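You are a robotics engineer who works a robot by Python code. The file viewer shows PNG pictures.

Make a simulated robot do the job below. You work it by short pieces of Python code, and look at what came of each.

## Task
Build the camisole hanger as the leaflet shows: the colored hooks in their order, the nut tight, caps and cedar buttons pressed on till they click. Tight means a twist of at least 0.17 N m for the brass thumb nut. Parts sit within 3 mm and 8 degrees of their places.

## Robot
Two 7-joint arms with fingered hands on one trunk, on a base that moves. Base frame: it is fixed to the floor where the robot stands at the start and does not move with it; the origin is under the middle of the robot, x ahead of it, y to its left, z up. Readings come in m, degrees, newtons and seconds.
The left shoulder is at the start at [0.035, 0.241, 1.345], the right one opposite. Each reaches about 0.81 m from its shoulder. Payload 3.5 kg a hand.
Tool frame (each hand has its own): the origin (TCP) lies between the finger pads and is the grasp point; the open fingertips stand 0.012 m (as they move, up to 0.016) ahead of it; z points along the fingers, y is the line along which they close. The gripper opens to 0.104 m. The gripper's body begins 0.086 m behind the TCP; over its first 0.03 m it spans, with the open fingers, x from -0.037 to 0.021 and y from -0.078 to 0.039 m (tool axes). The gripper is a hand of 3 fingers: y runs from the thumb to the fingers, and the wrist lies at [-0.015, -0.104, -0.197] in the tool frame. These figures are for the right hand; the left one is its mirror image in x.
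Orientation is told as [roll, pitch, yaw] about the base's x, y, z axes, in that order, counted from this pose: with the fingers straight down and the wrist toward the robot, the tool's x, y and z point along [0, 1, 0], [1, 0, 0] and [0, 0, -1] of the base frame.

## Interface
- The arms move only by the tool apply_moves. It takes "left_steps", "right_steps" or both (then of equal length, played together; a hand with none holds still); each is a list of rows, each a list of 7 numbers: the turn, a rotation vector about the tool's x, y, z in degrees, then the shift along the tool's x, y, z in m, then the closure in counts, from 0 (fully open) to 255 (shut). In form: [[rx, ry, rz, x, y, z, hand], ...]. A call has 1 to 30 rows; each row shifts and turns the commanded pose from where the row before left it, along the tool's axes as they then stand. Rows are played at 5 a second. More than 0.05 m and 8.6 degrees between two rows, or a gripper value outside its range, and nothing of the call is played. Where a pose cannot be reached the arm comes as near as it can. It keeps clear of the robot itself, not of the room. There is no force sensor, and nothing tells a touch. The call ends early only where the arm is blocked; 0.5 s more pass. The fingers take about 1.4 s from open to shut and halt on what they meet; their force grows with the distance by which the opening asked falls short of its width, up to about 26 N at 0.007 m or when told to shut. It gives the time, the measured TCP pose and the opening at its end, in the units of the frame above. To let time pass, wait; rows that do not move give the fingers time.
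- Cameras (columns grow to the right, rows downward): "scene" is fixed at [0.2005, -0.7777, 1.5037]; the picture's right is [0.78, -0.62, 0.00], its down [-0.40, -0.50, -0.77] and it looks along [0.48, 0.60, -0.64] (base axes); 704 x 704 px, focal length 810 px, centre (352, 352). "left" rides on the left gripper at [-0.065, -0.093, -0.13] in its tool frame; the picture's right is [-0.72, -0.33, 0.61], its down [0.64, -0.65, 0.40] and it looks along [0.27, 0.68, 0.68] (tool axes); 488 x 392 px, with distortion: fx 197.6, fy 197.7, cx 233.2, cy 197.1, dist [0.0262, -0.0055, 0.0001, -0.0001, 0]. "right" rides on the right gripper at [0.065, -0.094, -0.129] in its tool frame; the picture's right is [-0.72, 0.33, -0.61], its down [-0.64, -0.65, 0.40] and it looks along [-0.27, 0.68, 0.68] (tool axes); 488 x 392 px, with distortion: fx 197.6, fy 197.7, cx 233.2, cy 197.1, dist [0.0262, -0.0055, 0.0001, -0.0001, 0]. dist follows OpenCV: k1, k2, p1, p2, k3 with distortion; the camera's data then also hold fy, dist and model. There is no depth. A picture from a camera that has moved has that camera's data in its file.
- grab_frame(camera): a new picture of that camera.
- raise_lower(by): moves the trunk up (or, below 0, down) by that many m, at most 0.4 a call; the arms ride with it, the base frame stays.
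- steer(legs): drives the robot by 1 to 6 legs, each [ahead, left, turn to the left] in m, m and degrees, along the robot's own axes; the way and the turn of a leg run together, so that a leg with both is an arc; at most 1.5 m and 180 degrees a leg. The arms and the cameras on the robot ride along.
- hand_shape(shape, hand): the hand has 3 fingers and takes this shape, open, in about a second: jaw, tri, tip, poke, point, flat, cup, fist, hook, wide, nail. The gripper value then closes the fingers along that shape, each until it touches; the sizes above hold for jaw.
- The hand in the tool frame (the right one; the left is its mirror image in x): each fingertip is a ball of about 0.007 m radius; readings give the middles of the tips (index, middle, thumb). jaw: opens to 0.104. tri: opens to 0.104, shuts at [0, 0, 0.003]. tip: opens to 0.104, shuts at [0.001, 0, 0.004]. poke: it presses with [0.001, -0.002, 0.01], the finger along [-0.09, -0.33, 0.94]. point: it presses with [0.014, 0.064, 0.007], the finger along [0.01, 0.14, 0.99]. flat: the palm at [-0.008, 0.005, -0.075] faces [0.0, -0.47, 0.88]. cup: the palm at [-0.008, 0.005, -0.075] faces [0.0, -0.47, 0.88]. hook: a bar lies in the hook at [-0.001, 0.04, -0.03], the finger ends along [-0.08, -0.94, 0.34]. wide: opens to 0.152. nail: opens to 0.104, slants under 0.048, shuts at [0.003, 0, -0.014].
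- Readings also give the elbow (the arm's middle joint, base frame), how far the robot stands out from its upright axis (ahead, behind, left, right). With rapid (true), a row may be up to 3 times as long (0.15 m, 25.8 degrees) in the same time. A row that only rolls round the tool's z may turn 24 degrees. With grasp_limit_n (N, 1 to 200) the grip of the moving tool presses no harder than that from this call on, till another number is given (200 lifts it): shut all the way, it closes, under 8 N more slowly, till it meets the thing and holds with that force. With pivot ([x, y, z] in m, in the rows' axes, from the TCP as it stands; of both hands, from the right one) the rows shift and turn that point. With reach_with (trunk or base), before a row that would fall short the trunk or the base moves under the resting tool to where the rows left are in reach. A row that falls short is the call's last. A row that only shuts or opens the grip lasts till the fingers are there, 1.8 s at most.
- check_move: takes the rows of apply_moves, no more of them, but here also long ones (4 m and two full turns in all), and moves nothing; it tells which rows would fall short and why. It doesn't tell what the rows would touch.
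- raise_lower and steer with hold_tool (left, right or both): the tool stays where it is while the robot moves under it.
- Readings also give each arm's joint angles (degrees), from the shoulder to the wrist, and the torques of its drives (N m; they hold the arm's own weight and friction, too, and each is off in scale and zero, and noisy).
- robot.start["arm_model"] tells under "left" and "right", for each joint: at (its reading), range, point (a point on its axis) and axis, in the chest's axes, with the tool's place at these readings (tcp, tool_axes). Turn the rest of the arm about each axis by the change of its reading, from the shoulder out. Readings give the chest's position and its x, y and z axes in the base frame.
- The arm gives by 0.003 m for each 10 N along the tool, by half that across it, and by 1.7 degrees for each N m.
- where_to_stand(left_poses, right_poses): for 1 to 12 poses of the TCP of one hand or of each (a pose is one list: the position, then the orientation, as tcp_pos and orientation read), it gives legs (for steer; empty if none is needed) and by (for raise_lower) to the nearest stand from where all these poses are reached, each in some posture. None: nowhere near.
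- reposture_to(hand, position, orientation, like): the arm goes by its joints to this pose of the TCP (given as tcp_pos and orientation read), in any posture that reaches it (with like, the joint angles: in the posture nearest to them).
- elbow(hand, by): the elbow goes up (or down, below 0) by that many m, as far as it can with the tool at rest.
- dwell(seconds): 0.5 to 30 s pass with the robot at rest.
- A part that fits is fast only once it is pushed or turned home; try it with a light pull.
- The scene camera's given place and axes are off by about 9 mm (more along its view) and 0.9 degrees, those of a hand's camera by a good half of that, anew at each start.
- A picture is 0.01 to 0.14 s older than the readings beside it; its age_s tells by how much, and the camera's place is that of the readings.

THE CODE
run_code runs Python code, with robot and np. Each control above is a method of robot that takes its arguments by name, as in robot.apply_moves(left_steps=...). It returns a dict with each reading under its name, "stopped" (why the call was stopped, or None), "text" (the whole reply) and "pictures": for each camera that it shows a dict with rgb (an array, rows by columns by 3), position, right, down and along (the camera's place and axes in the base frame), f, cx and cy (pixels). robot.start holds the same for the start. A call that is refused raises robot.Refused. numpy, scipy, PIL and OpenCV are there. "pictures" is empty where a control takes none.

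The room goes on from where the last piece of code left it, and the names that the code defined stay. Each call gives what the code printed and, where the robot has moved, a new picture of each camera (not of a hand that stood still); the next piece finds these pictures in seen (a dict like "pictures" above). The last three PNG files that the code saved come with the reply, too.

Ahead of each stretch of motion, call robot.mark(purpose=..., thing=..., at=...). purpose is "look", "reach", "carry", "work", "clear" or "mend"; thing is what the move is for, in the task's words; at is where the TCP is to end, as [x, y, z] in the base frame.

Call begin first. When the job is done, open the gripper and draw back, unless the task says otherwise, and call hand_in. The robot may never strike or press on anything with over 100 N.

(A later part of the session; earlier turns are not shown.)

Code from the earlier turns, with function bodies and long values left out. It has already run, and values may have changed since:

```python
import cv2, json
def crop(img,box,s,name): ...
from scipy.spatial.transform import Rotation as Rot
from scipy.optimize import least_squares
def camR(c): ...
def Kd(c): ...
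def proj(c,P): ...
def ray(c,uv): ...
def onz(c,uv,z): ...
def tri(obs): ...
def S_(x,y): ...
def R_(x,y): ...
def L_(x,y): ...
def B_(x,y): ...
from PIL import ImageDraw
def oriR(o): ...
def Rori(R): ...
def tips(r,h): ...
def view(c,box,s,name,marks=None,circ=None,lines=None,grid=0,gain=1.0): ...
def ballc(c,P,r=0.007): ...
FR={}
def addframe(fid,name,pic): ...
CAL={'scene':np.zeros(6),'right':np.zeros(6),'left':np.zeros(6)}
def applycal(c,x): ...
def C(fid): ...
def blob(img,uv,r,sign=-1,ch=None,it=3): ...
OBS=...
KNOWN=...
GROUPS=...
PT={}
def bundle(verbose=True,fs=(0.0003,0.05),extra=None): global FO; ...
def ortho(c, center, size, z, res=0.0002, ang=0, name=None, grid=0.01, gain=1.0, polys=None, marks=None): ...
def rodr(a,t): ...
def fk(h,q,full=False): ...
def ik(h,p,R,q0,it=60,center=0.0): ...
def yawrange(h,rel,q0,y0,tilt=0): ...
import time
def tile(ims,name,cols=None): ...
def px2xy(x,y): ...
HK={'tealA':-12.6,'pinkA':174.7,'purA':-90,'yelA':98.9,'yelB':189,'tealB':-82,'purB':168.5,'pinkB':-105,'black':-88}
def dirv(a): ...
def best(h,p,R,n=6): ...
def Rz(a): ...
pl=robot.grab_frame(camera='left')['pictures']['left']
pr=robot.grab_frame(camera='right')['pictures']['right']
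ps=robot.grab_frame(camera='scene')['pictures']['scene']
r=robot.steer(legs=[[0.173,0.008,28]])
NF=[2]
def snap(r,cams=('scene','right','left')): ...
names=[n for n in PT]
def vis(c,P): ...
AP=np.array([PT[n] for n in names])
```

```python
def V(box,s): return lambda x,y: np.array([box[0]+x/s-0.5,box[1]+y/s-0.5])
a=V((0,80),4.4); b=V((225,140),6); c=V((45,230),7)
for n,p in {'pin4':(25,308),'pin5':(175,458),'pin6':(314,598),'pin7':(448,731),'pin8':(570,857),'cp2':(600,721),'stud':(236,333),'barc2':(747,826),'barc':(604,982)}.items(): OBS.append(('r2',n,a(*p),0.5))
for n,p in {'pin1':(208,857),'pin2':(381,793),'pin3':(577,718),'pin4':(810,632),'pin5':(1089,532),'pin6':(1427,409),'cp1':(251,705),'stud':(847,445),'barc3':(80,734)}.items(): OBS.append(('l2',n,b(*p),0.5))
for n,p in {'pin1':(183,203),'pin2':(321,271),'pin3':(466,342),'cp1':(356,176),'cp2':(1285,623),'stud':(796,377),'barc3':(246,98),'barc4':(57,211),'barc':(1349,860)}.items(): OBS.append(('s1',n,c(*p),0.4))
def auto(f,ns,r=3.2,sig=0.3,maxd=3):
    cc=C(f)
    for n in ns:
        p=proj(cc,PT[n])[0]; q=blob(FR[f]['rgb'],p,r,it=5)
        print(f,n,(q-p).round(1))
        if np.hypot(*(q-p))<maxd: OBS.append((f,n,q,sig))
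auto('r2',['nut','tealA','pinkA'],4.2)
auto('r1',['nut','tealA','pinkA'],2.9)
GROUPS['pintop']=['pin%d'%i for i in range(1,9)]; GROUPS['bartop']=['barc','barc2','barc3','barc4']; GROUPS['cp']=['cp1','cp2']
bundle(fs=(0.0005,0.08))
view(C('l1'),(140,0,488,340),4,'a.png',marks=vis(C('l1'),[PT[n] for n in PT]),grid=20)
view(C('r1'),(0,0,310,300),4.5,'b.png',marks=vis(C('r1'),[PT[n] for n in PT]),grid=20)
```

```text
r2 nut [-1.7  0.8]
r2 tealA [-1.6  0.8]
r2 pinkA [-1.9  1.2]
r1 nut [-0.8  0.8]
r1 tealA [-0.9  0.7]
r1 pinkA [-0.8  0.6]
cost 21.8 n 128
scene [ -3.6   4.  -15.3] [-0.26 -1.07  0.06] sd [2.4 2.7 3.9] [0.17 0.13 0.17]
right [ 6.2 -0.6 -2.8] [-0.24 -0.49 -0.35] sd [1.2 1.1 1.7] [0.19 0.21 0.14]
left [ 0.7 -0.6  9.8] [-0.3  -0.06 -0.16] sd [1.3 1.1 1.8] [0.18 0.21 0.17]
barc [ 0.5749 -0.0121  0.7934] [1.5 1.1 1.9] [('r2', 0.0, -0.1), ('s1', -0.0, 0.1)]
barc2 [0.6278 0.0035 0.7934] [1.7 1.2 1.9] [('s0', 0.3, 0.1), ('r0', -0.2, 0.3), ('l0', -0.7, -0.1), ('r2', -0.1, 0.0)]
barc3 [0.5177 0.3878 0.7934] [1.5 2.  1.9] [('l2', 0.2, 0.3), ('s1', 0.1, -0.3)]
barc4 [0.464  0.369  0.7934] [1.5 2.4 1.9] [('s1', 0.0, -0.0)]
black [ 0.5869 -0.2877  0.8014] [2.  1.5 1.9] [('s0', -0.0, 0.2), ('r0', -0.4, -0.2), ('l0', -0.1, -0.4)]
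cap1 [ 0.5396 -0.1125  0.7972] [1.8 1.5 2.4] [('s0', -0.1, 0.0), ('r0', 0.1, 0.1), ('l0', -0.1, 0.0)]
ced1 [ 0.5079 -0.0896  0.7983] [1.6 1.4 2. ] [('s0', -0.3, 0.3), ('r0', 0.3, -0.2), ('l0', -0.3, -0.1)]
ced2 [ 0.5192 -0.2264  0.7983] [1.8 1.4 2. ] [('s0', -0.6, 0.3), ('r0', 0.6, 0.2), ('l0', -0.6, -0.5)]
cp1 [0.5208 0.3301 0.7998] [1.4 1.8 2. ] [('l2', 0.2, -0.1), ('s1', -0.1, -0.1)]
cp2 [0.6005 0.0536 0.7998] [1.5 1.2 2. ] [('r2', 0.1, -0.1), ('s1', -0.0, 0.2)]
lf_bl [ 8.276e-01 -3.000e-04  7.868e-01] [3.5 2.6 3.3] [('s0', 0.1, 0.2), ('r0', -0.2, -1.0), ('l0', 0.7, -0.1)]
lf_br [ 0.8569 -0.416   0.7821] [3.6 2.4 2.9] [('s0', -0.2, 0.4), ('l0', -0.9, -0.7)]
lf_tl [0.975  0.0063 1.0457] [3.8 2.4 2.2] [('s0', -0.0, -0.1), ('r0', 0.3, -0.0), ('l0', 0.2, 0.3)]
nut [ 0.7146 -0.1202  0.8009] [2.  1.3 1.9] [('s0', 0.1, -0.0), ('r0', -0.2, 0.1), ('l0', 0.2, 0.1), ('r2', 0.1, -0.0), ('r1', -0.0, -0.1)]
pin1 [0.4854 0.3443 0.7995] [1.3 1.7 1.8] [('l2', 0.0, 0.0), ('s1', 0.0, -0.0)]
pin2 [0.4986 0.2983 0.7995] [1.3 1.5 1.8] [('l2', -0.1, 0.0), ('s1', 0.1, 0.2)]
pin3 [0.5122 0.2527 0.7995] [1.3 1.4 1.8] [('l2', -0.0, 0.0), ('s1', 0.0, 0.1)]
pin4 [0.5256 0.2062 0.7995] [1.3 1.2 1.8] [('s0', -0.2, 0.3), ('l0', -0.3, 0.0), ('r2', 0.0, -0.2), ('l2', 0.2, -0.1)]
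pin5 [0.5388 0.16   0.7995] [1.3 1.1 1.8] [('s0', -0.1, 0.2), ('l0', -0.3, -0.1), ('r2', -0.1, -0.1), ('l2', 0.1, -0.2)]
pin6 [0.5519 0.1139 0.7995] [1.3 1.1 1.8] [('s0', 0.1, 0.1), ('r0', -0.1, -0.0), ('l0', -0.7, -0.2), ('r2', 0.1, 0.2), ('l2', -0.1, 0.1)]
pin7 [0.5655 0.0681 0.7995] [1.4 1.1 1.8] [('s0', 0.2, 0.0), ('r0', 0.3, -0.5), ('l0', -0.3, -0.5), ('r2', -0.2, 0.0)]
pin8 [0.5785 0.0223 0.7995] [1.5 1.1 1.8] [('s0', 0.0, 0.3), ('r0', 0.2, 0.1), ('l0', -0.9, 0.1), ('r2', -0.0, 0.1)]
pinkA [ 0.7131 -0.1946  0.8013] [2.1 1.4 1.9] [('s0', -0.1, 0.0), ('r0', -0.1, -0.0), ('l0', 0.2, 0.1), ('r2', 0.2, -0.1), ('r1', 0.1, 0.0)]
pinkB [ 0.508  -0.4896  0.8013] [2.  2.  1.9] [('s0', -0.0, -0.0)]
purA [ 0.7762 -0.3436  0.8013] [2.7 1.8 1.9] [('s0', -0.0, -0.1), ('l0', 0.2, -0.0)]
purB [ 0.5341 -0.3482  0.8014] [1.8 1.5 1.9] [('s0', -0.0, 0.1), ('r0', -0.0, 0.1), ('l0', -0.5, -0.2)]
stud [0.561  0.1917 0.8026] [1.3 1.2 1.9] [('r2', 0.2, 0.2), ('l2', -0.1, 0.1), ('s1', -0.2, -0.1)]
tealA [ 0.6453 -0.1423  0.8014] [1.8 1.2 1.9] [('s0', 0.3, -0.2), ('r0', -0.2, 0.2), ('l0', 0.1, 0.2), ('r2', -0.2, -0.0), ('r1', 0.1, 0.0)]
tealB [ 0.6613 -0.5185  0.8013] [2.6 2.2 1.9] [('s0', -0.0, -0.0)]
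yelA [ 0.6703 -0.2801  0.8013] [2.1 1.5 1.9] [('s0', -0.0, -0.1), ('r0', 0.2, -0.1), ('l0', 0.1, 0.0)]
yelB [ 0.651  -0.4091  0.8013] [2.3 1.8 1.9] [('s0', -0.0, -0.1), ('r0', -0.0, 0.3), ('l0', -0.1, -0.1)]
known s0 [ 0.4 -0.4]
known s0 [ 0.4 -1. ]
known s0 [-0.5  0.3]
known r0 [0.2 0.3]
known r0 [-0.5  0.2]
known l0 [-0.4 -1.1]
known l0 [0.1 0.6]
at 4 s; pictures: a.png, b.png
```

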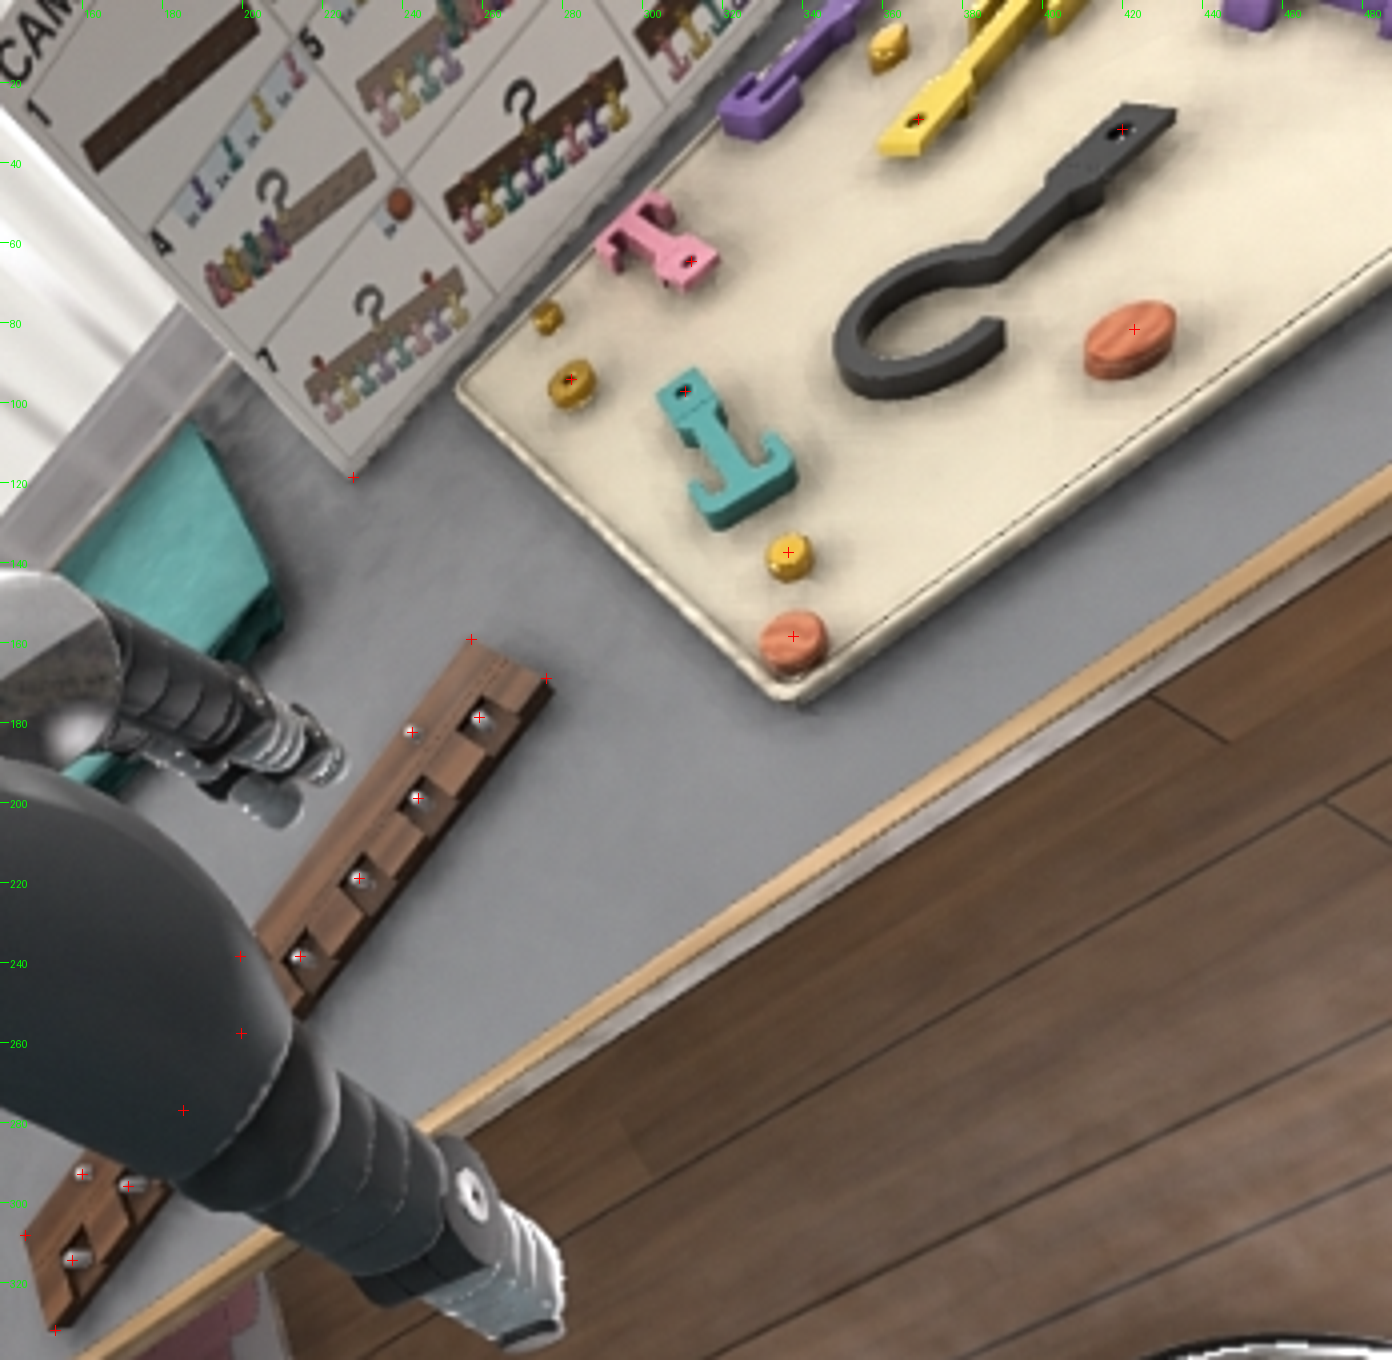

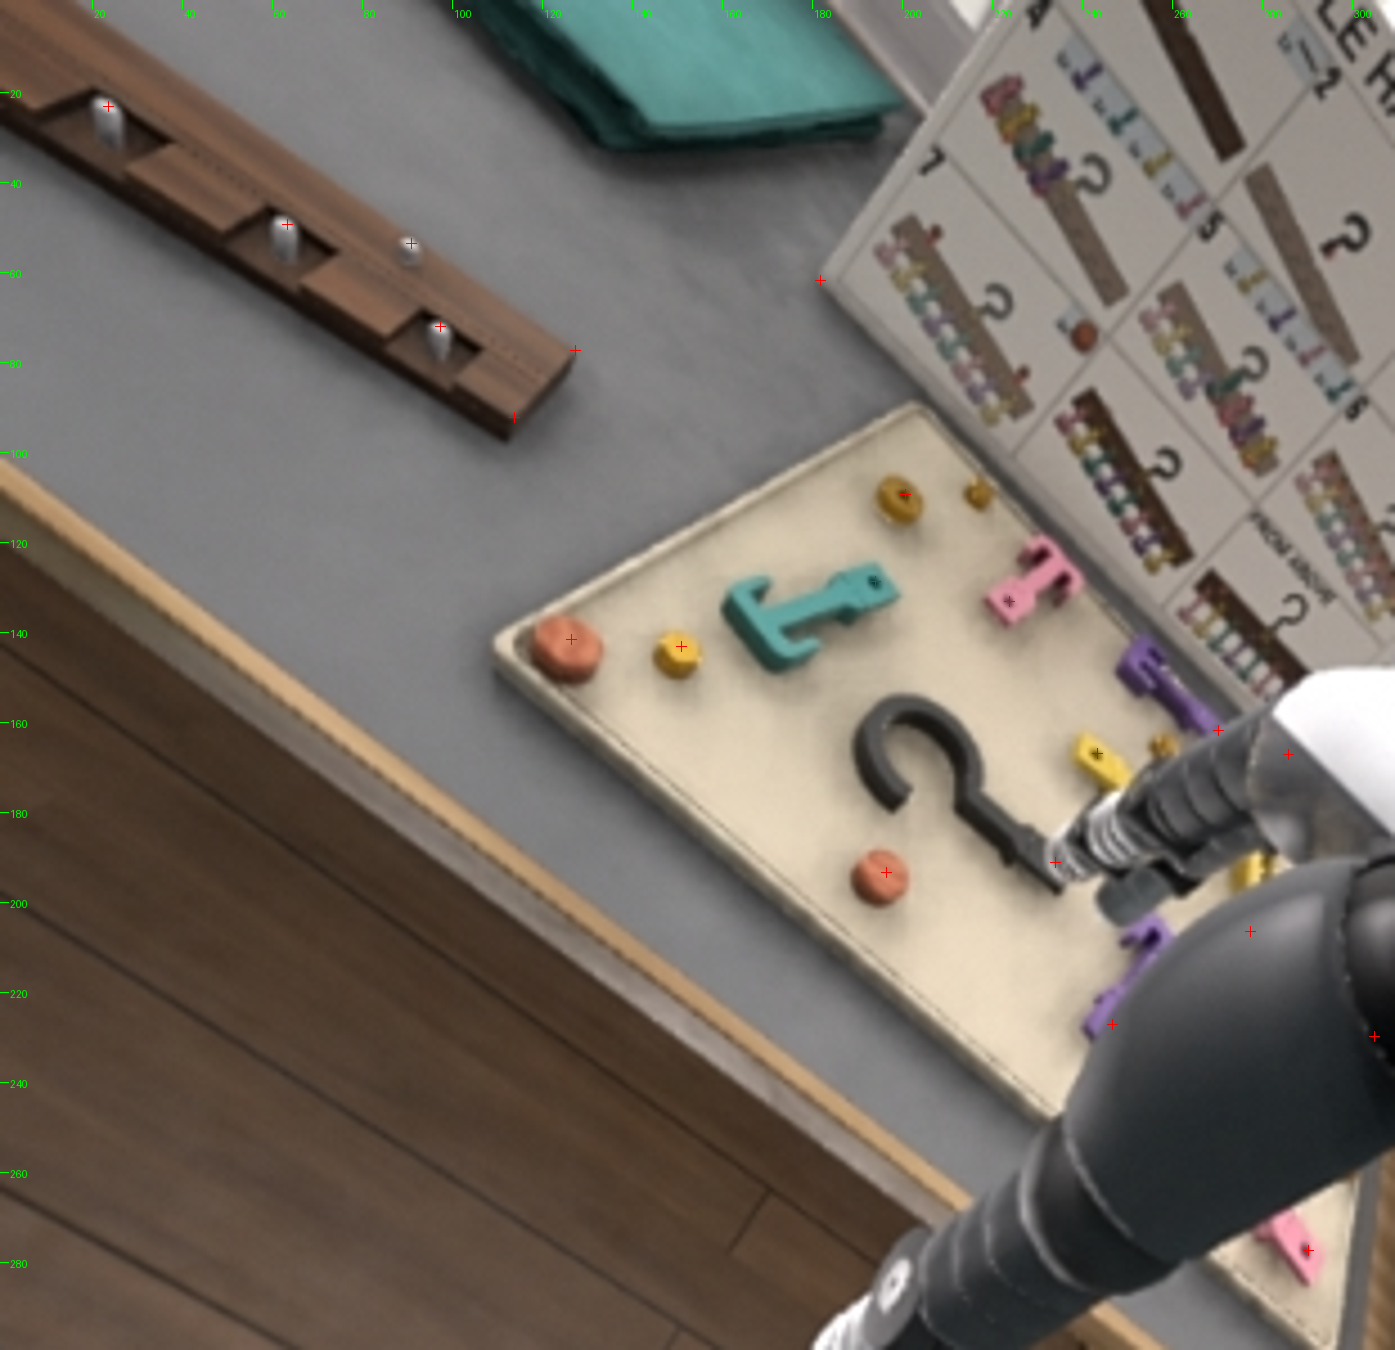

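```python
from scipy.ndimage import map_coordinates, gaussian_filter
SH=dict(a1=11.,w1=10.,w2=4.5,w3=18.5,w4=13.5,a2=-49.,a3=-75.,th=12.,
        ba1=12.,bw1=10.,bw2=4.5,bcx=-77.,bcy=0.,bro=30.,bri=22.,
        L=200.,W=28.,pw=10.8,pf=-2.5,pb=2.5,pitch=48.,bt=12.,pinx=-14.,pinh=6.,studx=15.,studh=9.,cpx=15.,cpy=144.,cph=6.)
def seg(p,q,n,nin):
    t=(np.arange(n)+.5)/n; p=np.array(p,float); q=np.array(q,float)
    P=p+(q-p)*t[:,None]; d=(q-p)/np.linalg.norm(q-p)
    return np.c_[P,np.tile(d,(n,1)),np.tile(nin,(n,1))]
def arc(cx,cy,r,a0,a1,n,sg,z=0):
    a=np.radians(a0+(a1-a0)*(np.arange(n)+.5)/n); c,s=np.cos(a),np.sin(a); o=0*a
    return np.c_[cx+r*c,cy+r*s,o+z,-s,c,o,sg*c,sg*s,o]
def model(kind,s):
    E=[]   # columns: point(mm), tangent, inward normal (towards the material of the top face)
    if kind=='hook':
        E+=[seg((s['a1'],-8,0),(s['a1'],8,0),5,(-1,0,0)),seg((s['a3'],-11,0),(s['a3'],11,0),7,(1,0,0))]
        for g in(1,-1):
            E+=[seg((9,g*s['w1'],0),(-15,g*s['w1'],0),7,(0,-g,0)),seg((-24,g*s['w2'],0),(-62,g*s['w2'],0),10,(0,-g,0)),
                seg((-51,g*s['w3'],0),(-68,g*s['w3'],0),5,(0,-g,0)),seg((-51,g*s['w4'],0),(-62,g*s['w4'],0),3,(0,g,0)),seg((s['a2'],g*15,0),(s['a2'],g*17,0),1,(-1,0,0))]
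    elif kind=='black':
        E+=[seg((s['ba1'],-8,0),(s['ba1'],8,0),5,(-1,0,0))]
        for g in(1,-1): E+=[seg((9,g*s['bw1'],0),(-15,g*s['bw1'],0),7,(0,-g,0)),seg((-24,g*s['bw2'],0),(-44,g*s['bw2'],0),7,(0,-g,0))]
        E+=[arc(s['bcx'],s['bcy'],s['bro'],25,265,30,-1),arc(s['bcx'],s['bcy'],s['bri'],15,265,24,1)]
    elif kind=='bar':
        L,W,pw=s['L'],s['W'],s['pw']
        for g in(1,-1):
            E+=[seg((-25,g*L,0),(25,g*L,0),10,(0,-g,0)),seg((W,g*15,0),(W,g*196,0),30,(-1,0,0)),seg((s['pb']+3,g*pw,0),(25,g*pw,0),4,(0,g,0)),seg((-W,g*183,0),(-W,g*197,0),3,(1,0,0))]
        E+=[seg((s['pb'],-8,0),(s['pb'],8,0),4,(-1,0,0))]
        for i in range(8):
            y=(3.5-i)*s['pitch']
            E+=[seg((s['pf'],y-8,0),(s['pf'],y+8,0),4,(1,0,0))]+[seg((-25,y+g*pw,0),(-6,y+g*pw,0),4,(0,g,0)) for g in(1,-1)]
            if i<7: E+=[seg((-W,y-14,0),(-W,y-34,0),4,(1,0,0))]
    return np.concatenate(E)
def barpt(n,s=None):
    s=s or SH
    if n.startswith('pin'): return np.array([s['pinx'],(4.5-int(n[3]))*s['pitch'],s['pinh']])
    return np.array({'stud':(s['studx'],0,s['studh']),'cp1':(s['cpx'],s['cpy'],s['cph']),'cp2':(s['cpx'],-s['cpy'],s['cph']),'hole':(0,0,0)}[n],float)
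def poseT(v):  # x,y,z,yaw(deg)[,roll,pitch deg]
    R=Rz(v[3]) if len(v)==4 else Rz(v[3])@Rot.from_euler('xy',v[4:6],degrees=True).as_matrix()
    return np.array(v[:3]),R
def hsv(col): return cv2.cvtColor(np.clip(col,0,255).astype(np.float32).reshape(-1,1,3)/255,cv2.COLOR_RGB2HSV).reshape(-1,3)
def colok(col,kind):
    h,s,v=hsv(col).T
    if kind=='bar': return (h>8)&(h<35)&(s>0.27)&(v>0.2)
    if kind=='black': return (s<0.2)&(v<0.42)
    if kind=='pink': return ((h>315)|(h<8))&(s>0.15)&(v>0.35)
    if kind=='teal': return (h>155)&(h<190)&(s>0.3)&(v>0.3)
    if kind=='yel': return (h>38)&(h<60)&(s>0.42)&(v>0.4)
    if kind=='pur': return (h>250)&(h<295)&(s>0.22)&(v>0.3)
def samp(img,uv):
    return np.stack([map_coordinates(img[:,:,k],[uv[...,1],uv[...,0]],order=3,mode='nearest',prefilter=False) for k in range(3)],-1)
from scipy.ndimage import spline_filter
def fimg(c):
    key=id(c['rgb'])
    if key not in _IC: _IC[key]=(c['rgb'],np.stack([spline_filter(gaussian_filter(c['rgb'][:,:,k].astype(float),0.5),3,mode='nearest') for k in range(3)],-1))
    return _IC[key][1]
_IC={}
def measure(c,E,T,color,search=2.5,mask=None,ming=5):
    p,R=T; P=p+E[:,:3]@R.T*1e-3; X=(P-c['position'])@camR(c).T
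    ok=(X[:,2]>0.03)&(np.hypot(X[:,0],X[:,1])<1.75*X[:,2])
    uv=proj(c,P); t=proj(c,P+E[:,3:6]@R.T*1e-3)-uv; t/=np.linalg.norm(t,axis=1)[:,None]; n=np.c_[-t[:,1],t[:,0]]
    ni=proj(c,P+E[:,6:9]@R.T*1e-3)-uv; n*=np.sign((ni*n).sum(1))[:,None]
    Hh,W=c['rgb'].shape[:2]; ok&=(uv[:,0]>3)&(uv[:,0]<W-4)&(uv[:,1]>3)&(uv[:,1]<Hh-4)
    idx=np.where(ok)[0]
    if len(idx)==0: return idx,np.zeros((0,2)),np.zeros((0,2))
    uv,t,n=uv[idx],t[idx],n[idx]; img=fimg(c); d=np.arange(-search-2,search+2.01,0.125)
    pr=sum(samp(img,uv[:,None]+n[:,None]*d[None,:,None]+t[:,None]*o) for o in(-1,0,1))/3
    g=np.linalg.norm(np.gradient(pr,0.125,axis=1),axis=2)
    o=[];m=[]
    for k in range(len(idx)):
        gk=g[k]; pk=np.where((gk[1:-1]>gk[:-2])&(gk[1:-1]>=gk[2:])&(np.abs(d[1:-1])<=search)&(gk[1:-1]>ming))[0]+1
        if len(pk)==0: continue
        pk=pk[colok(pr[k,np.minimum(pk+12,len(d)-1)],color)]
        if len(pk)==0: continue
        j=pk[np.argmax(np.sqrt(gk[pk])*np.exp(-0.5*(d[pk]/(0.6*search))**2))]
        dd=d[j]+0.125*0.5*(gk[j-1]-gk[j+1])/(gk[j-1]-2*gk[j]+gk[j+1]); q=uv[k]+n[k]*dd
        if mask is not None and mask[int(q[1]+.5)%Hh,int(q[0]+.5)%W]: continue
        o.append(k); m.append(q)
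    o=np.array(o,int); return idx[o],np.array(m).reshape(-1,2),n[o]
def colof(name):
    for k in('pink','teal','yel','pur','black','bar'):
        if name.startswith(k): return k
def kindof(name): k=colof(name); return k if k in('bar','black') else 'hook'
def fitobj(name,cams,v0,free=(0,1,3),searches=(3,2,1.5),prior=None,masks=None,quiet=False):
    v=np.array(v0,float); E=model(kindof(name),SH); free=list(free); sc=np.array([1e-3]*3+[1]*3)[:len(v)]
    for s_ in searches:
        M=[measure(c,E,poseT(v),colof(name),s_,mask=None if masks is None else masks[i]) for i,c in enumerate(cams)]
        def res(x):
            w=v.copy(); w[free]=x*sc[free]; p,R=poseT(w)
            r=[((proj(c,p+E[i,:3]@R.T*1e-3)-m)*n).sum(1)/0.3 for c,(i,m,n) in zip(cams,M) if len(i)]
            if prior is not None: r.append(((w-np.array(v0))/sc/np.array(prior))[free])
            return np.concatenate(r)
        s=least_squares(res,v[free]/sc[free],loss='cauchy',f_scale=1.5); v[free]=s.x*sc[free]
    sd=np.sqrt(np.diag(np.linalg.pinv(s.jac.T@s.jac)))
    if not quiet: print(name,'fit',v[:3].round(4),v[3:].round(2),'n',[len(m[0]) for m in M],'mad px',round(0.3*np.median(np.abs(s.fun)),2),'sd',sd.round(2))
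    return v
def epts(name,v):
    p,R=poseT(v); return p+model(kindof(name),SH)[:,:3]@R.T*1e-3
def dots(c,P,box,s,name=None,gain=1.0,marks=None):
    im=view(c,box,s,None,grid=20,gain=gain,marks=None if marks is None else vis(c,marks)); d=ImageDraw.Draw(im)
    for u,v in vis(c,P):
        x,y=(u+.5-int(box[0]))*s,(v+.5-int(box[1]))*s; d.ellipse([x-1.3,y-1.3,x+1.3,y+1.3],fill=(0,255,0))
    if name: im.save(name)
    return im
OB={k:np.r_[PT[k],a] for k,a in HK.items()}
cb=(PT['barc']+PT['barc2']+PT['barc3']+PT['barc4'])/4
OB['bar0']=np.r_[cb,16.1]
for k in OB: OB[k]=fitobj(k,[C('s0' if k!='bar0' else 's1')],OB[k])
dots(C('s0'),np.concatenate([epts(k,v) for k,v in OB.items()]),(265,340,590,650),4.5,'a.png')
dots(C('l2'),epts('bar0',OB['bar0']),(225,140,488,310),6,'b.png')
```

```text
tealA fit [ 0.6443 -0.1426  0.8014] [-14.7] n [60] mad px 0.12 sd [0.13 0.17 0.22]
pinkA fit [ 0.7141 -0.1948  0.8013] [173.56] n [64] mad px 0.27 sd [0.28 0.16 0.24]
purA fit [ 0.7762 -0.3434  0.8013] [-89.16] n [62] mad px 0.13 sd [0.14 0.13 0.2 ]
yelA fit [ 0.6702 -0.2812  0.8013] [100.76] n [63] mad px 0.18 sd [0.14 0.12 0.2 ]
yelB fit [ 0.6513 -0.409   0.8013] [188.98] n [64] mad px 0.31 sd [0.22 0.11 0.17]
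tealB fit [ 0.6605 -0.5186  0.8013] [-81.45] n [59] mad px 0.16 sd [0.15 0.11 0.18]
purB fit [ 0.5342 -0.3489  0.8014] [167.36] n [62] mad px 0.16 sd [0.11 0.13 0.18]
pinkB fit [ 0.5083 -0.4896  0.8013] [-106.95] n [64] mad px 0.26 sd [0.1  0.1  0.14]
black fit [ 0.5865 -0.2872  0.8014] [-88.63] n [87] mad px 0.23 sd [0.19 0.11 0.17]
bar0 fit [0.5458 0.1872 0.7934] [16.11] n [215] mad px 0.15 sd [0.07 0.09 0.03]
at 4 s; pictures: a.png, b.png
```

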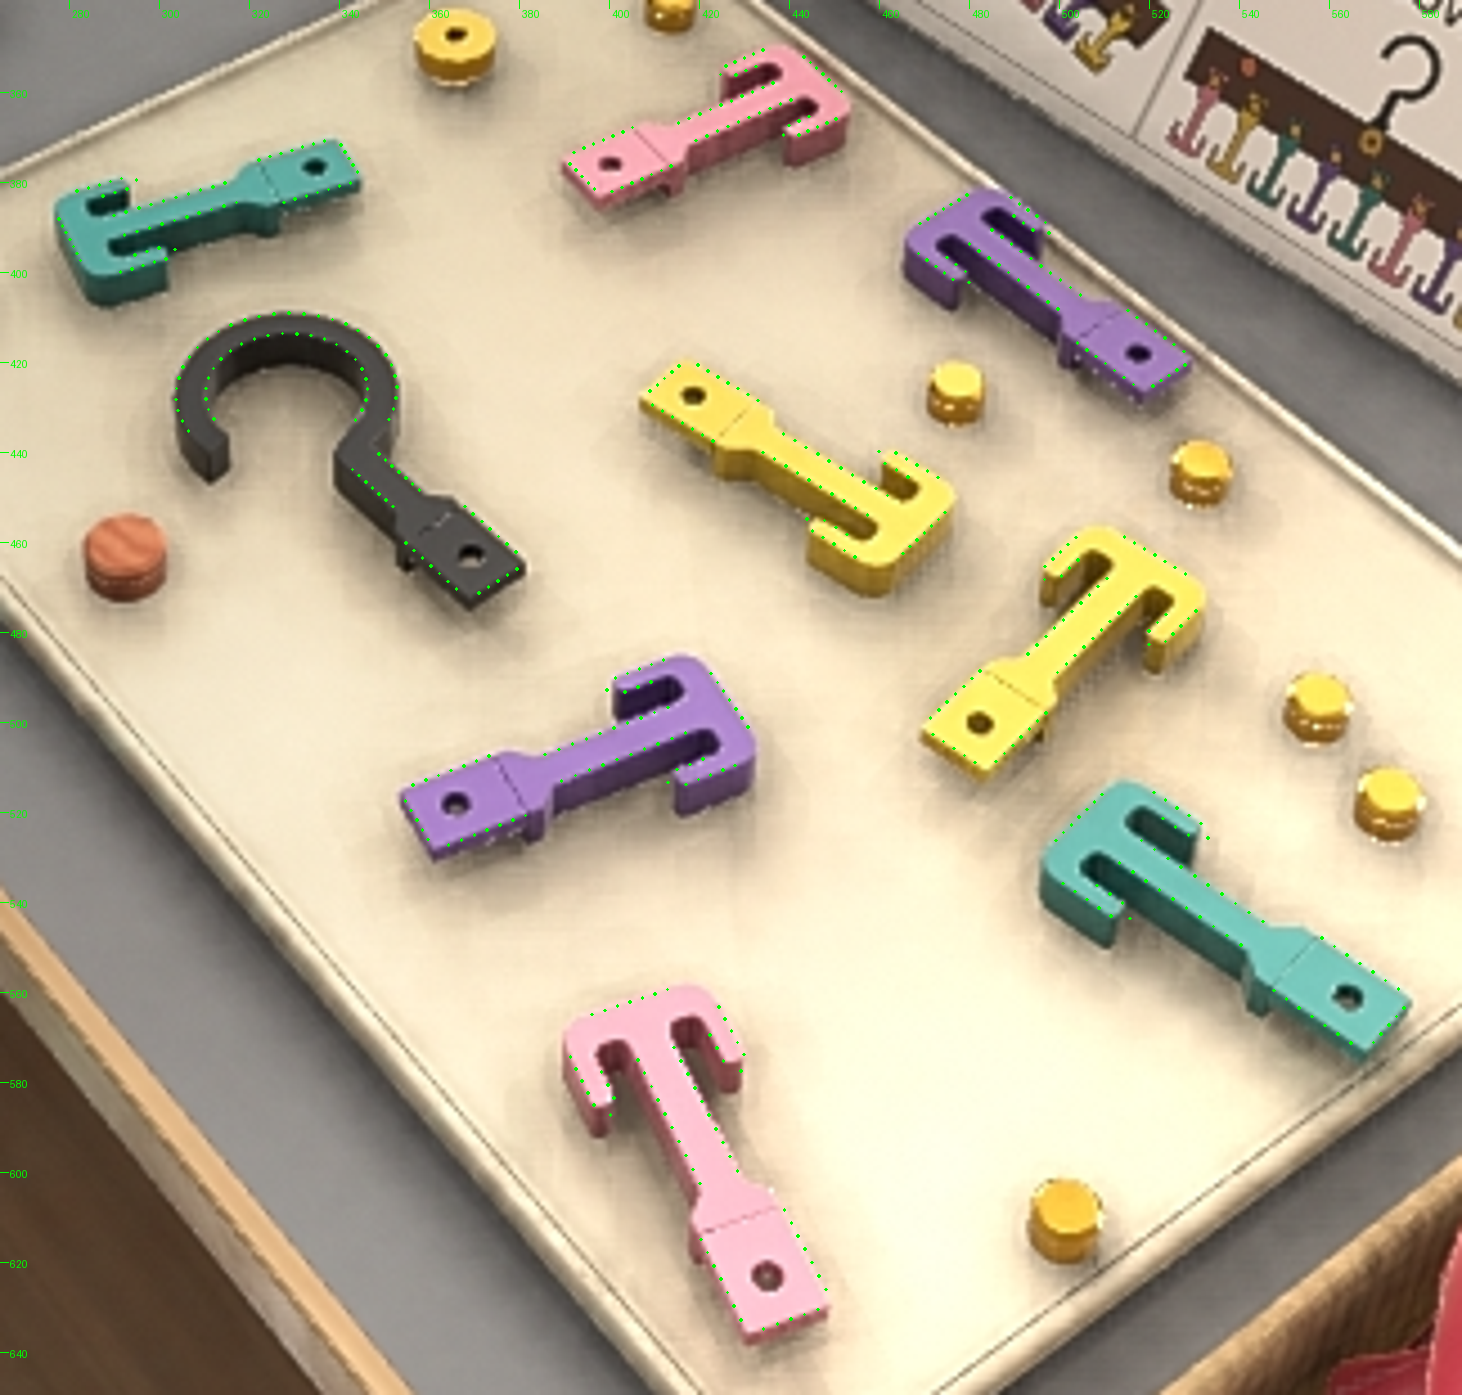

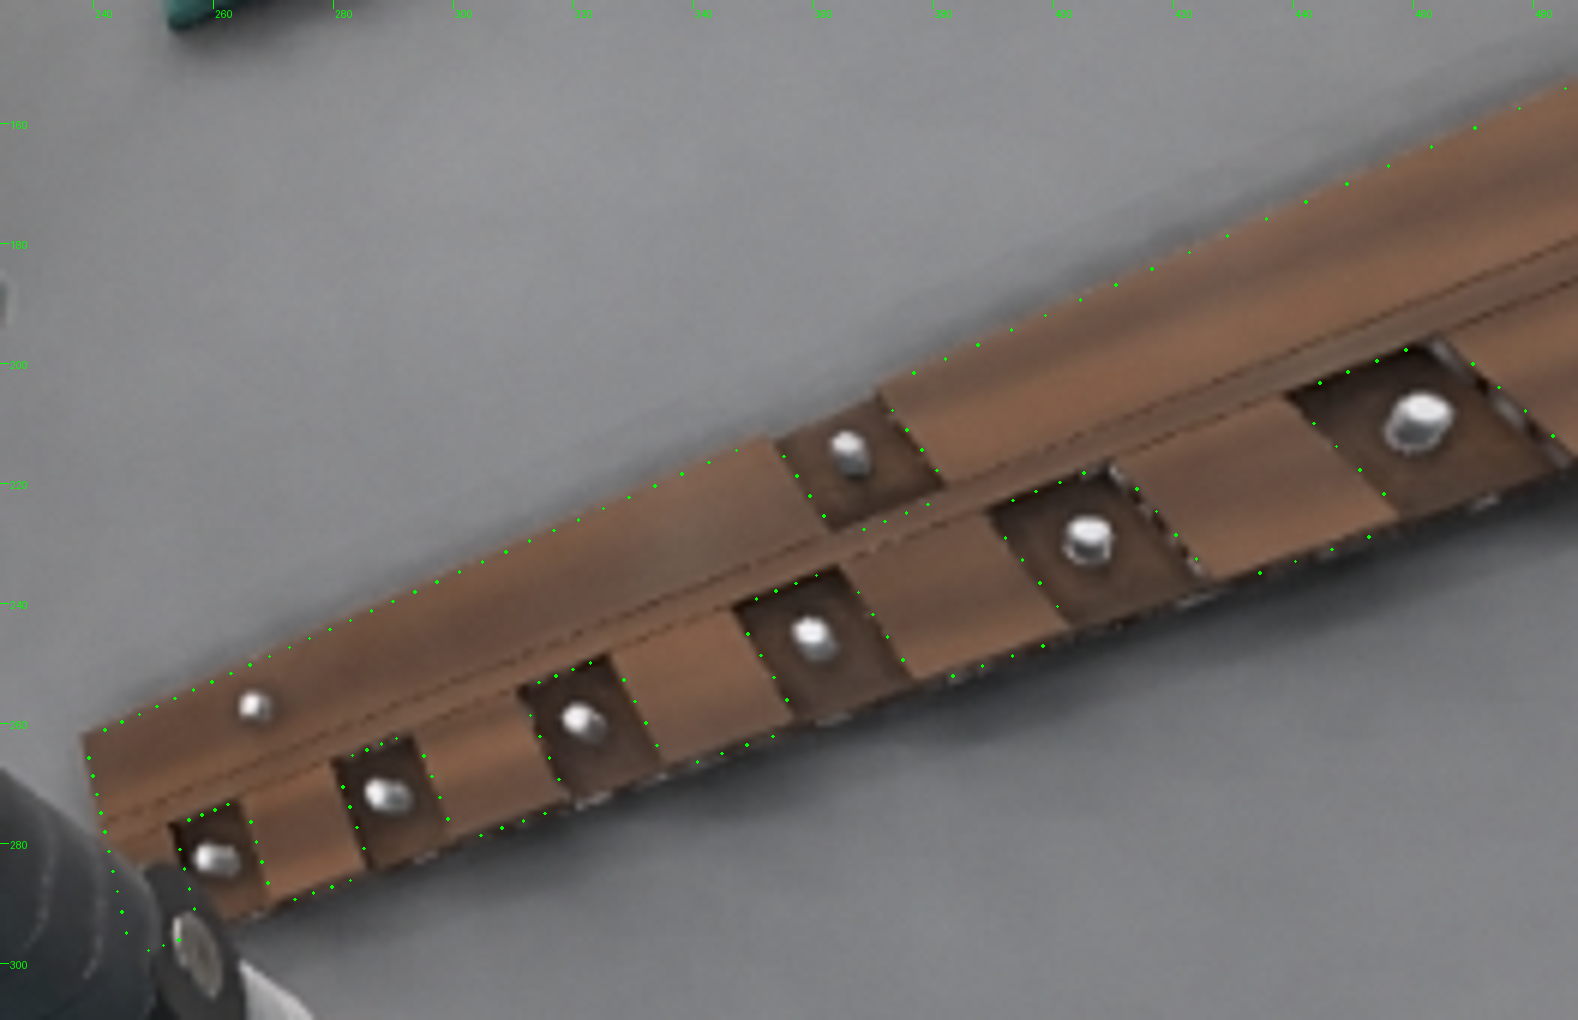

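```python
SH.update(a2=-50.,pb=3.5,pf=-3.,zt=801.3,zb=793.4)
SH0=dict(SH)
PAIRS=[('s0',k) for k in HK]+[('s1','bar0'),('r0','bar0'),('l0','bar0'),('r1','bar0'),('l1','bar0'),('r2','bar0'),('l2','bar0')]
PAIRS+=[('r0',k) for k in('tealA','pinkA','black','yelA','purB')]+[('l0',k) for k in('tealA','pinkA','black','yelA','purB','yelB','purA')]
PAIRS+=[('r1',k) for k in('tealA','pinkA','black')]+[('l1',k) for k in('tealA','pinkA','black','yelA')]+[('r2',k) for k in('tealA','pinkA')]
POBS=[]  # (frame,obj,point,uv,sig)
for f,n,uv,s in OBS:
    if n in HK: POBS.append((f,n,'hole',uv,s))
    elif n.startswith('pin') or n in('stud','cp1','cp2'): POBS.append((f,'bar0',n,uv,s))
FOBS=[o for o in OBS if o[1] in('nut','lf_tl','lf_bl','lf_br','ced1','ced2','cap1')]
LEVEL={k:'zt' for k in HK}; LEVEL['bar0']='zb'
FO={}
def CF(f): return applycal(FR[f],CAL[FR[f]['name']]+FO.get(f,0))
MASK={}
def bundle2(searches=(2,1.5),fs=(0.0005,0.08),fixshape=False):
    cams=['scene','right','left']; hf=sorted({p[0] for p in PAIRS+POBS+FOBS if FR[p[0]]['name']!='scene'}); objs=sorted({p[1] for p in PAIRS}); fp=sorted({o[1] for o in FOBS})
    sk=['zt','zb'] if fixshape else [k for k in SH if k not in('th','bt')]
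    cs=np.r_[[1e-3]*3,[np.pi/180]*3]
    def pack(): return np.r_[np.concatenate([CAL[c]/cs for c in cams]),np.concatenate([FO.get(f,np.zeros(6))/cs for f in hf]),np.concatenate([OB[o][[0,1,3]]*[1e3,1e3,1] for o in objs]),np.concatenate([PT[n]*1e3 for n in fp]),[SH[k] for k in sk]]
    def unpack(x):
        i=18; cal={c:x[6*j:6*j+6]*cs for j,c in enumerate(cams)}; fo={f:x[i+6*j:i+6*j+6]*cs for j,f in enumerate(hf)}; i+=6*len(hf)
        sh=dict(SH); sh.update(zip(sk,x[-len(sk):]))
        ob={o:np.array([x[i+3*j]*1e-3,x[i+3*j+1]*1e-3,sh[LEVEL[o]]*1e-3,x[i+3*j+2]]) for j,o in enumerate(objs)}; i+=3*len(objs)
        P={n:x[i+3*j:i+3*j+3]*1e-3 for j,n in enumerate(fp)}
        return cal,fo,ob,P,sh
    for s_ in searches:
        Es={k:model(k,SH) for k in('hook','black','bar')}
        M=[(f,o)+measure(CF(f),Es[kindof(o)],poseT(OB[o]),colof(o),s_,mask=MASK.get(f)) for f,o in PAIRS]
        fr=sorted({p[0] for p in PAIRS+POBS+FOBS+KNOWN}); cache={}
        def res(x):
            cal,fo,ob,P,sh=unpack(x); key=x[-len(sk):].tobytes()
            if key not in cache: cache[key]={k:model(k,sh)[:,:3]*1e-3 for k in Es}
            Em=cache[key]; T={o:(v[:3],rodr([0,0,1],np.radians(v[3]))) for o,v in ob.items()}; r=[]
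            for f in fr:
                c=applycal(FR[f],cal[FR[f]['name']]+fo.get(f,0))
                mm=[m for m in M if m[0]==f and len(m[2])]
                if mm: r.append(((proj(c,np.concatenate([T[m[1]][0]+Em[kindof(m[1])][m[2]]@T[m[1]][1].T for m in mm]))-np.concatenate([m[3] for m in mm]))*np.concatenate([m[4] for m in mm])).sum(1)/0.35)
                pp=[(T[o[1]][0]+T[o[1]][1]@barpt(o[2],sh)*1e-3,o[3],o[4]) for o in POBS if o[0]==f]+[(P[o[1]],o[2],o[3]) for o in FOBS if o[0]==f]
                if pp: r.append(((proj(c,[p[0] for p in pp])-np.array([p[1] for p in pp]))/np.array([p[2] for p in pp])[:,None]).ravel())
                kk=[k for k in KNOWN if k[0]==f]
                if kk: r.append(((proj(applycal(FR[f],cal[FR[f]['name']]),[k[1] for k in kk])-np.array([k[2] for k in kk]))/np.array([k[3] for k in kk])[:,None]).ravel())
            r=np.concatenate(r); r=np.sign(r)*1.5*np.sqrt(np.log1p((r/1.5)**2)); r=[r]
            r.append(cal['scene']/np.r_[.007,.007,.012,np.radians([.9]*3)])
            for c in cams[1:]: r.append(cal[c]/np.r_[.004,.004,.006,np.radians([.55]*3)])
            for f in hf: r.append(fo[f]/np.r_[[fs[0]]*3,np.radians([fs[1]]*3)])
            r.append([(sh[k]-SH0[k])/(0.05 if k=='pitch' else 3 if k not in('zt','zb') else 20) for k in sk])
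            return np.concatenate(r)
        s=least_squares(res,pack(),max_nfev=10,diff_step=None)
        cal,fo,ob,P,sh=unpack(s.x); CAL.update(cal); FO.update(fo); OB.update(ob); PT.update(P); SH.update(sh)
    sd=np.sqrt(np.diag(np.linalg.pinv(s.jac.T@s.jac)))
    print('cost',round(s.cost),'n',len(s.fun))
    for j,c in enumerate(cams): print(c,(CAL[c]/cs).round(2),'sd',sd[6*j:6*j+6].round(2))
    print({k:(round(float(SH[k]),2),round(float(d),2)) for k,d in zip(sk,sd[-len(sk):])})
    for f in hf: print(f,(FO[f]/cs).round(2))
    for o in objs: print(o,OB[o].round(4))
    for n in fp: print(n,PT[n].round(4))
t=time.time(); bundle2(); print(time.time()-t)
```

```text
cost 441 n 3121
scene [ -4.01   3.99 -15.06  -0.29  -1.04   0.19] sd [1.73 1.3  2.06 0.06 0.09 0.08]
right [ 6.98 -1.71 -2.9  -0.43 -0.62 -0.4 ] sd [0.84 0.78 1.26 0.1  0.08 0.09]
left [ 0.57 -0.46 10.96 -0.3   0.16 -0.18] sd [0.78 0.72 1.26 0.09 0.08 0.1 ]
{'a1': (10.74, 0.13), 'w1': (9.97, 0.04), 'w2': (5.06, 0.03), 'w3': (18.87, 0.06), 'w4': (13.44, 0.07), 'a2': (-52.07, 0.19), 'a3': (-75.56, 0.19), 'ba1': (11.07, 0.68), 'bw1': (9.5, 0.09), 'bw2': (5.1, 0.09), 'bcx': (-77.51, 0.68), 'bcy': (0.17, 0.25), 'bro': (30.43, 0.09), 'bri': (22.09, 0.09), 'L': (199.8, 0.2), 'W': (27.69, 0.04), 'pw': (10.85, 0.03), 'pf': (-2.72, 0.06), 'pb': (3.18, 0.13), 'pitch': (47.99, 0.04), 'pinx': (-14.75, 0.16), 'pinh': (6.27, 0.31), 'studx': (15.26, 0.45), 'studh': (9.57, 0.68), 'cpx': (15.06, 0.4), 'cpy': (143.66, 0.41), 'cph': (6.67, 0.54), 'zt': (800.58, 1.16), 'zb': (793.2, 1.16)}
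l0 [-0.23  0.07  0.97  0.04 -0.05 -0.01]
l1 [ 0.32 -0.14 -0.87 -0.05  0.04  0.01]
l2 [ 0.08  0.13  0.    0.    0.03 -0.01]
r0 [-0.01  0.37 -0.58 -0.07 -0.07 -0.02]
r1 [ 0.36 -0.35  0.   -0.01  0.02  0.04]
r2 [-0.16 -0.16  0.55  0.09  0.04 -0.03]
bar0 [ 0.5465  0.1872  0.7932 15.9821]
black [  0.5864  -0.2878   0.8006 -88.3619]
pinkA [  0.713   -0.195    0.8006 173.4344]
pinkB [   0.5075   -0.4896    0.8006 -107.2536]
purA [  0.7757  -0.3442   0.8006 -89.4651]
purB [  0.5335  -0.3485   0.8006 167.1239]
tealA [  0.6449  -0.1425   0.8006 -14.8897]
tealB [  0.6599  -0.5191   0.8006 -81.6325]
yelA [  0.6698  -0.2806   0.8006 100.5828]
yelB [  0.6504  -0.4093   0.8006 189.1092]
cap1 [ 0.5393 -0.1128  0.7972]
ced1 [ 0.5075 -0.0899  0.7986]
ced2 [ 0.5189 -0.2265  0.7981]
lf_bl [ 8.279e-01 -4.000e-04  7.858e-01]
lf_br [ 0.8563 -0.4165  0.7813]
lf_tl [0.9766 0.0065 1.0439]
nut [ 0.7147 -0.1205  0.8002]
18.62380886077881
at 4 s; pictures: none, as the robot has not moved
```

```python
def prof(c,P,N=60,z0=3,z1=-18):
    zs=np.linspace(z0,z1,N*2); pr=np.mean([samp(fimg(c),proj(c,p+np.outer(zs,[0,0,1e-3]))) for p in P],0)
    g=np.linalg.norm(np.gradient(pr,axis=0),axis=1); pk=np.where((g[1:-1]>g[:-2])&(g[1:-1]>g[2:])&(g[1:-1]>0.2*g.max()))[0]+1
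    return [(round(zs[i],1),round(g[i],1)) for i in pk]
def W(o,P): p,R=poseT(OB[o]); return p+np.atleast_2d(P)@R.T*1e-3
print('bar end',prof(C('s1'),W('bar0',[(x,-SH['L'],0) for x in range(-20,20,3)])))
print('bar front',prof(C('s1'),W('bar0',[(-SH['W'],y,0) for y in list(range(-152,-138,2))+list(range(-104,-90,2))])))
print('bar front r1',prof(CF('r1'),W('bar0',[(-SH['W'],y,0) for y in list(range(-152,-138,2))+list(range(-104,-90,2))])))
print('pocket',prof(C('s1'),W('bar0',[(x,y+SH['pw'],0) for x in range(-12,-4,2) for y in(-168,-120)])))
print('yelA base',prof(C('s0'),W('yelA',[(SH['a3'],y,0) for y in range(-10,10,2)])))
print('tealA base',prof(C('s0'),W('tealA',[(SH['a3'],y,0) for y in range(-10,10,2)])))
print('tealA barb',prof(C('s0'),W('tealA',[(x,-SH['w3'],0) for x in range(-68,-55,2)])))
print('purB barb',prof(C('s0'),W('purB',[(x,SH['w3'],0) for x in range(-68,-55,2)])))
print('purB plate',prof(C('s0'),W('purB',[(x,SH['w1'],0) for x in range(-8,8,2)])))
print('black stem',prof(C('s0'),W('black',[(x,-SH['bw2'],0) for x in range(-44,-28,2)])))
def cyl(p,r,h,n=40):
    a=np.linspace(0,2*np.pi,n); c_=np.c_[np.cos(a),np.sin(a),0*a]*r
    return [p+c_,p+c_-[0,0,h]]
RP={'nut':(PT['nut'],0.0125,0.012),'ced1':(PT['ced1'],0.011,0.010),'ced2':(PT['ced2'],0.011,0.010)}
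cuv={'c1':S_(180,305),'c2':S_(656,115),'c3':S_(848,373),'c4':S_(1010,427),'c5':S_(1089,582),'c6':S_(1136,646),'c7':S_(1284,657),'c8':S_(920,923)}
for k,uv in cuv.items(): RP[k]=(onz(C('s0'),uv,0.7986)[0],0.008,0.010)
ims=[]
for k,(p,r_,h) in RP.items():
    u=proj(C('s0'),p)[0]; box=(u[0]-14,u[1]-11,u[0]+14,u[1]+17); box=[int(b) for b in box]; box[2]=box[0]+28; box[3]=box[1]+28
    ims.append(view(C('s0'),box,12,None,lines=[proj(C('s0'),L) for L in cyl(p,r_,h)]))
tile(ims,'a.png',4)
```

```text
bar end [(np.float64(0.0), np.float64(6.6)), (np.float64(-12.9), np.float64(5.4))]
bar front [(np.float64(0.0), np.float64(6.2)), (np.float64(-13.2), np.float64(3.5))]
bar front r1 [(np.float64(0.0), np.float64(5.6)), (np.float64(-13.2), np.float64(3.3))]
pocket [(np.float64(0.7), np.float64(3.9)), (np.float64(-2.1), np.float64(9.8)), (np.float64(-5.5), np.float64(4.4))]
yelA base [(np.float64(-0.5), np.float64(7.0))]
tealA base [(np.float64(0.0), np.float64(2.4)), (np.float64(-13.8), np.float64(2.5))]
tealA barb [(np.float64(0.0), np.float64(10.6)), (np.float64(-12.4), np.float64(9.7))]
purB barb [(np.float64(0.2), np.float64(9.4)), (np.float64(-12.4), np.float64(8.0))]
purB plate [(np.float64(0.4), np.float64(9.9)), (np.float64(-4.2), np.float64(2.3)), (np.float64(-9.0), np.float64(2.1)), (np.float64(-14.5), np.float64(3.4))]
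black stem [(np.float64(0.5), np.float64(2.8)), (np.float64(-12.9), np.float64(7.1))]
at 4 s; pictures: a.png
```

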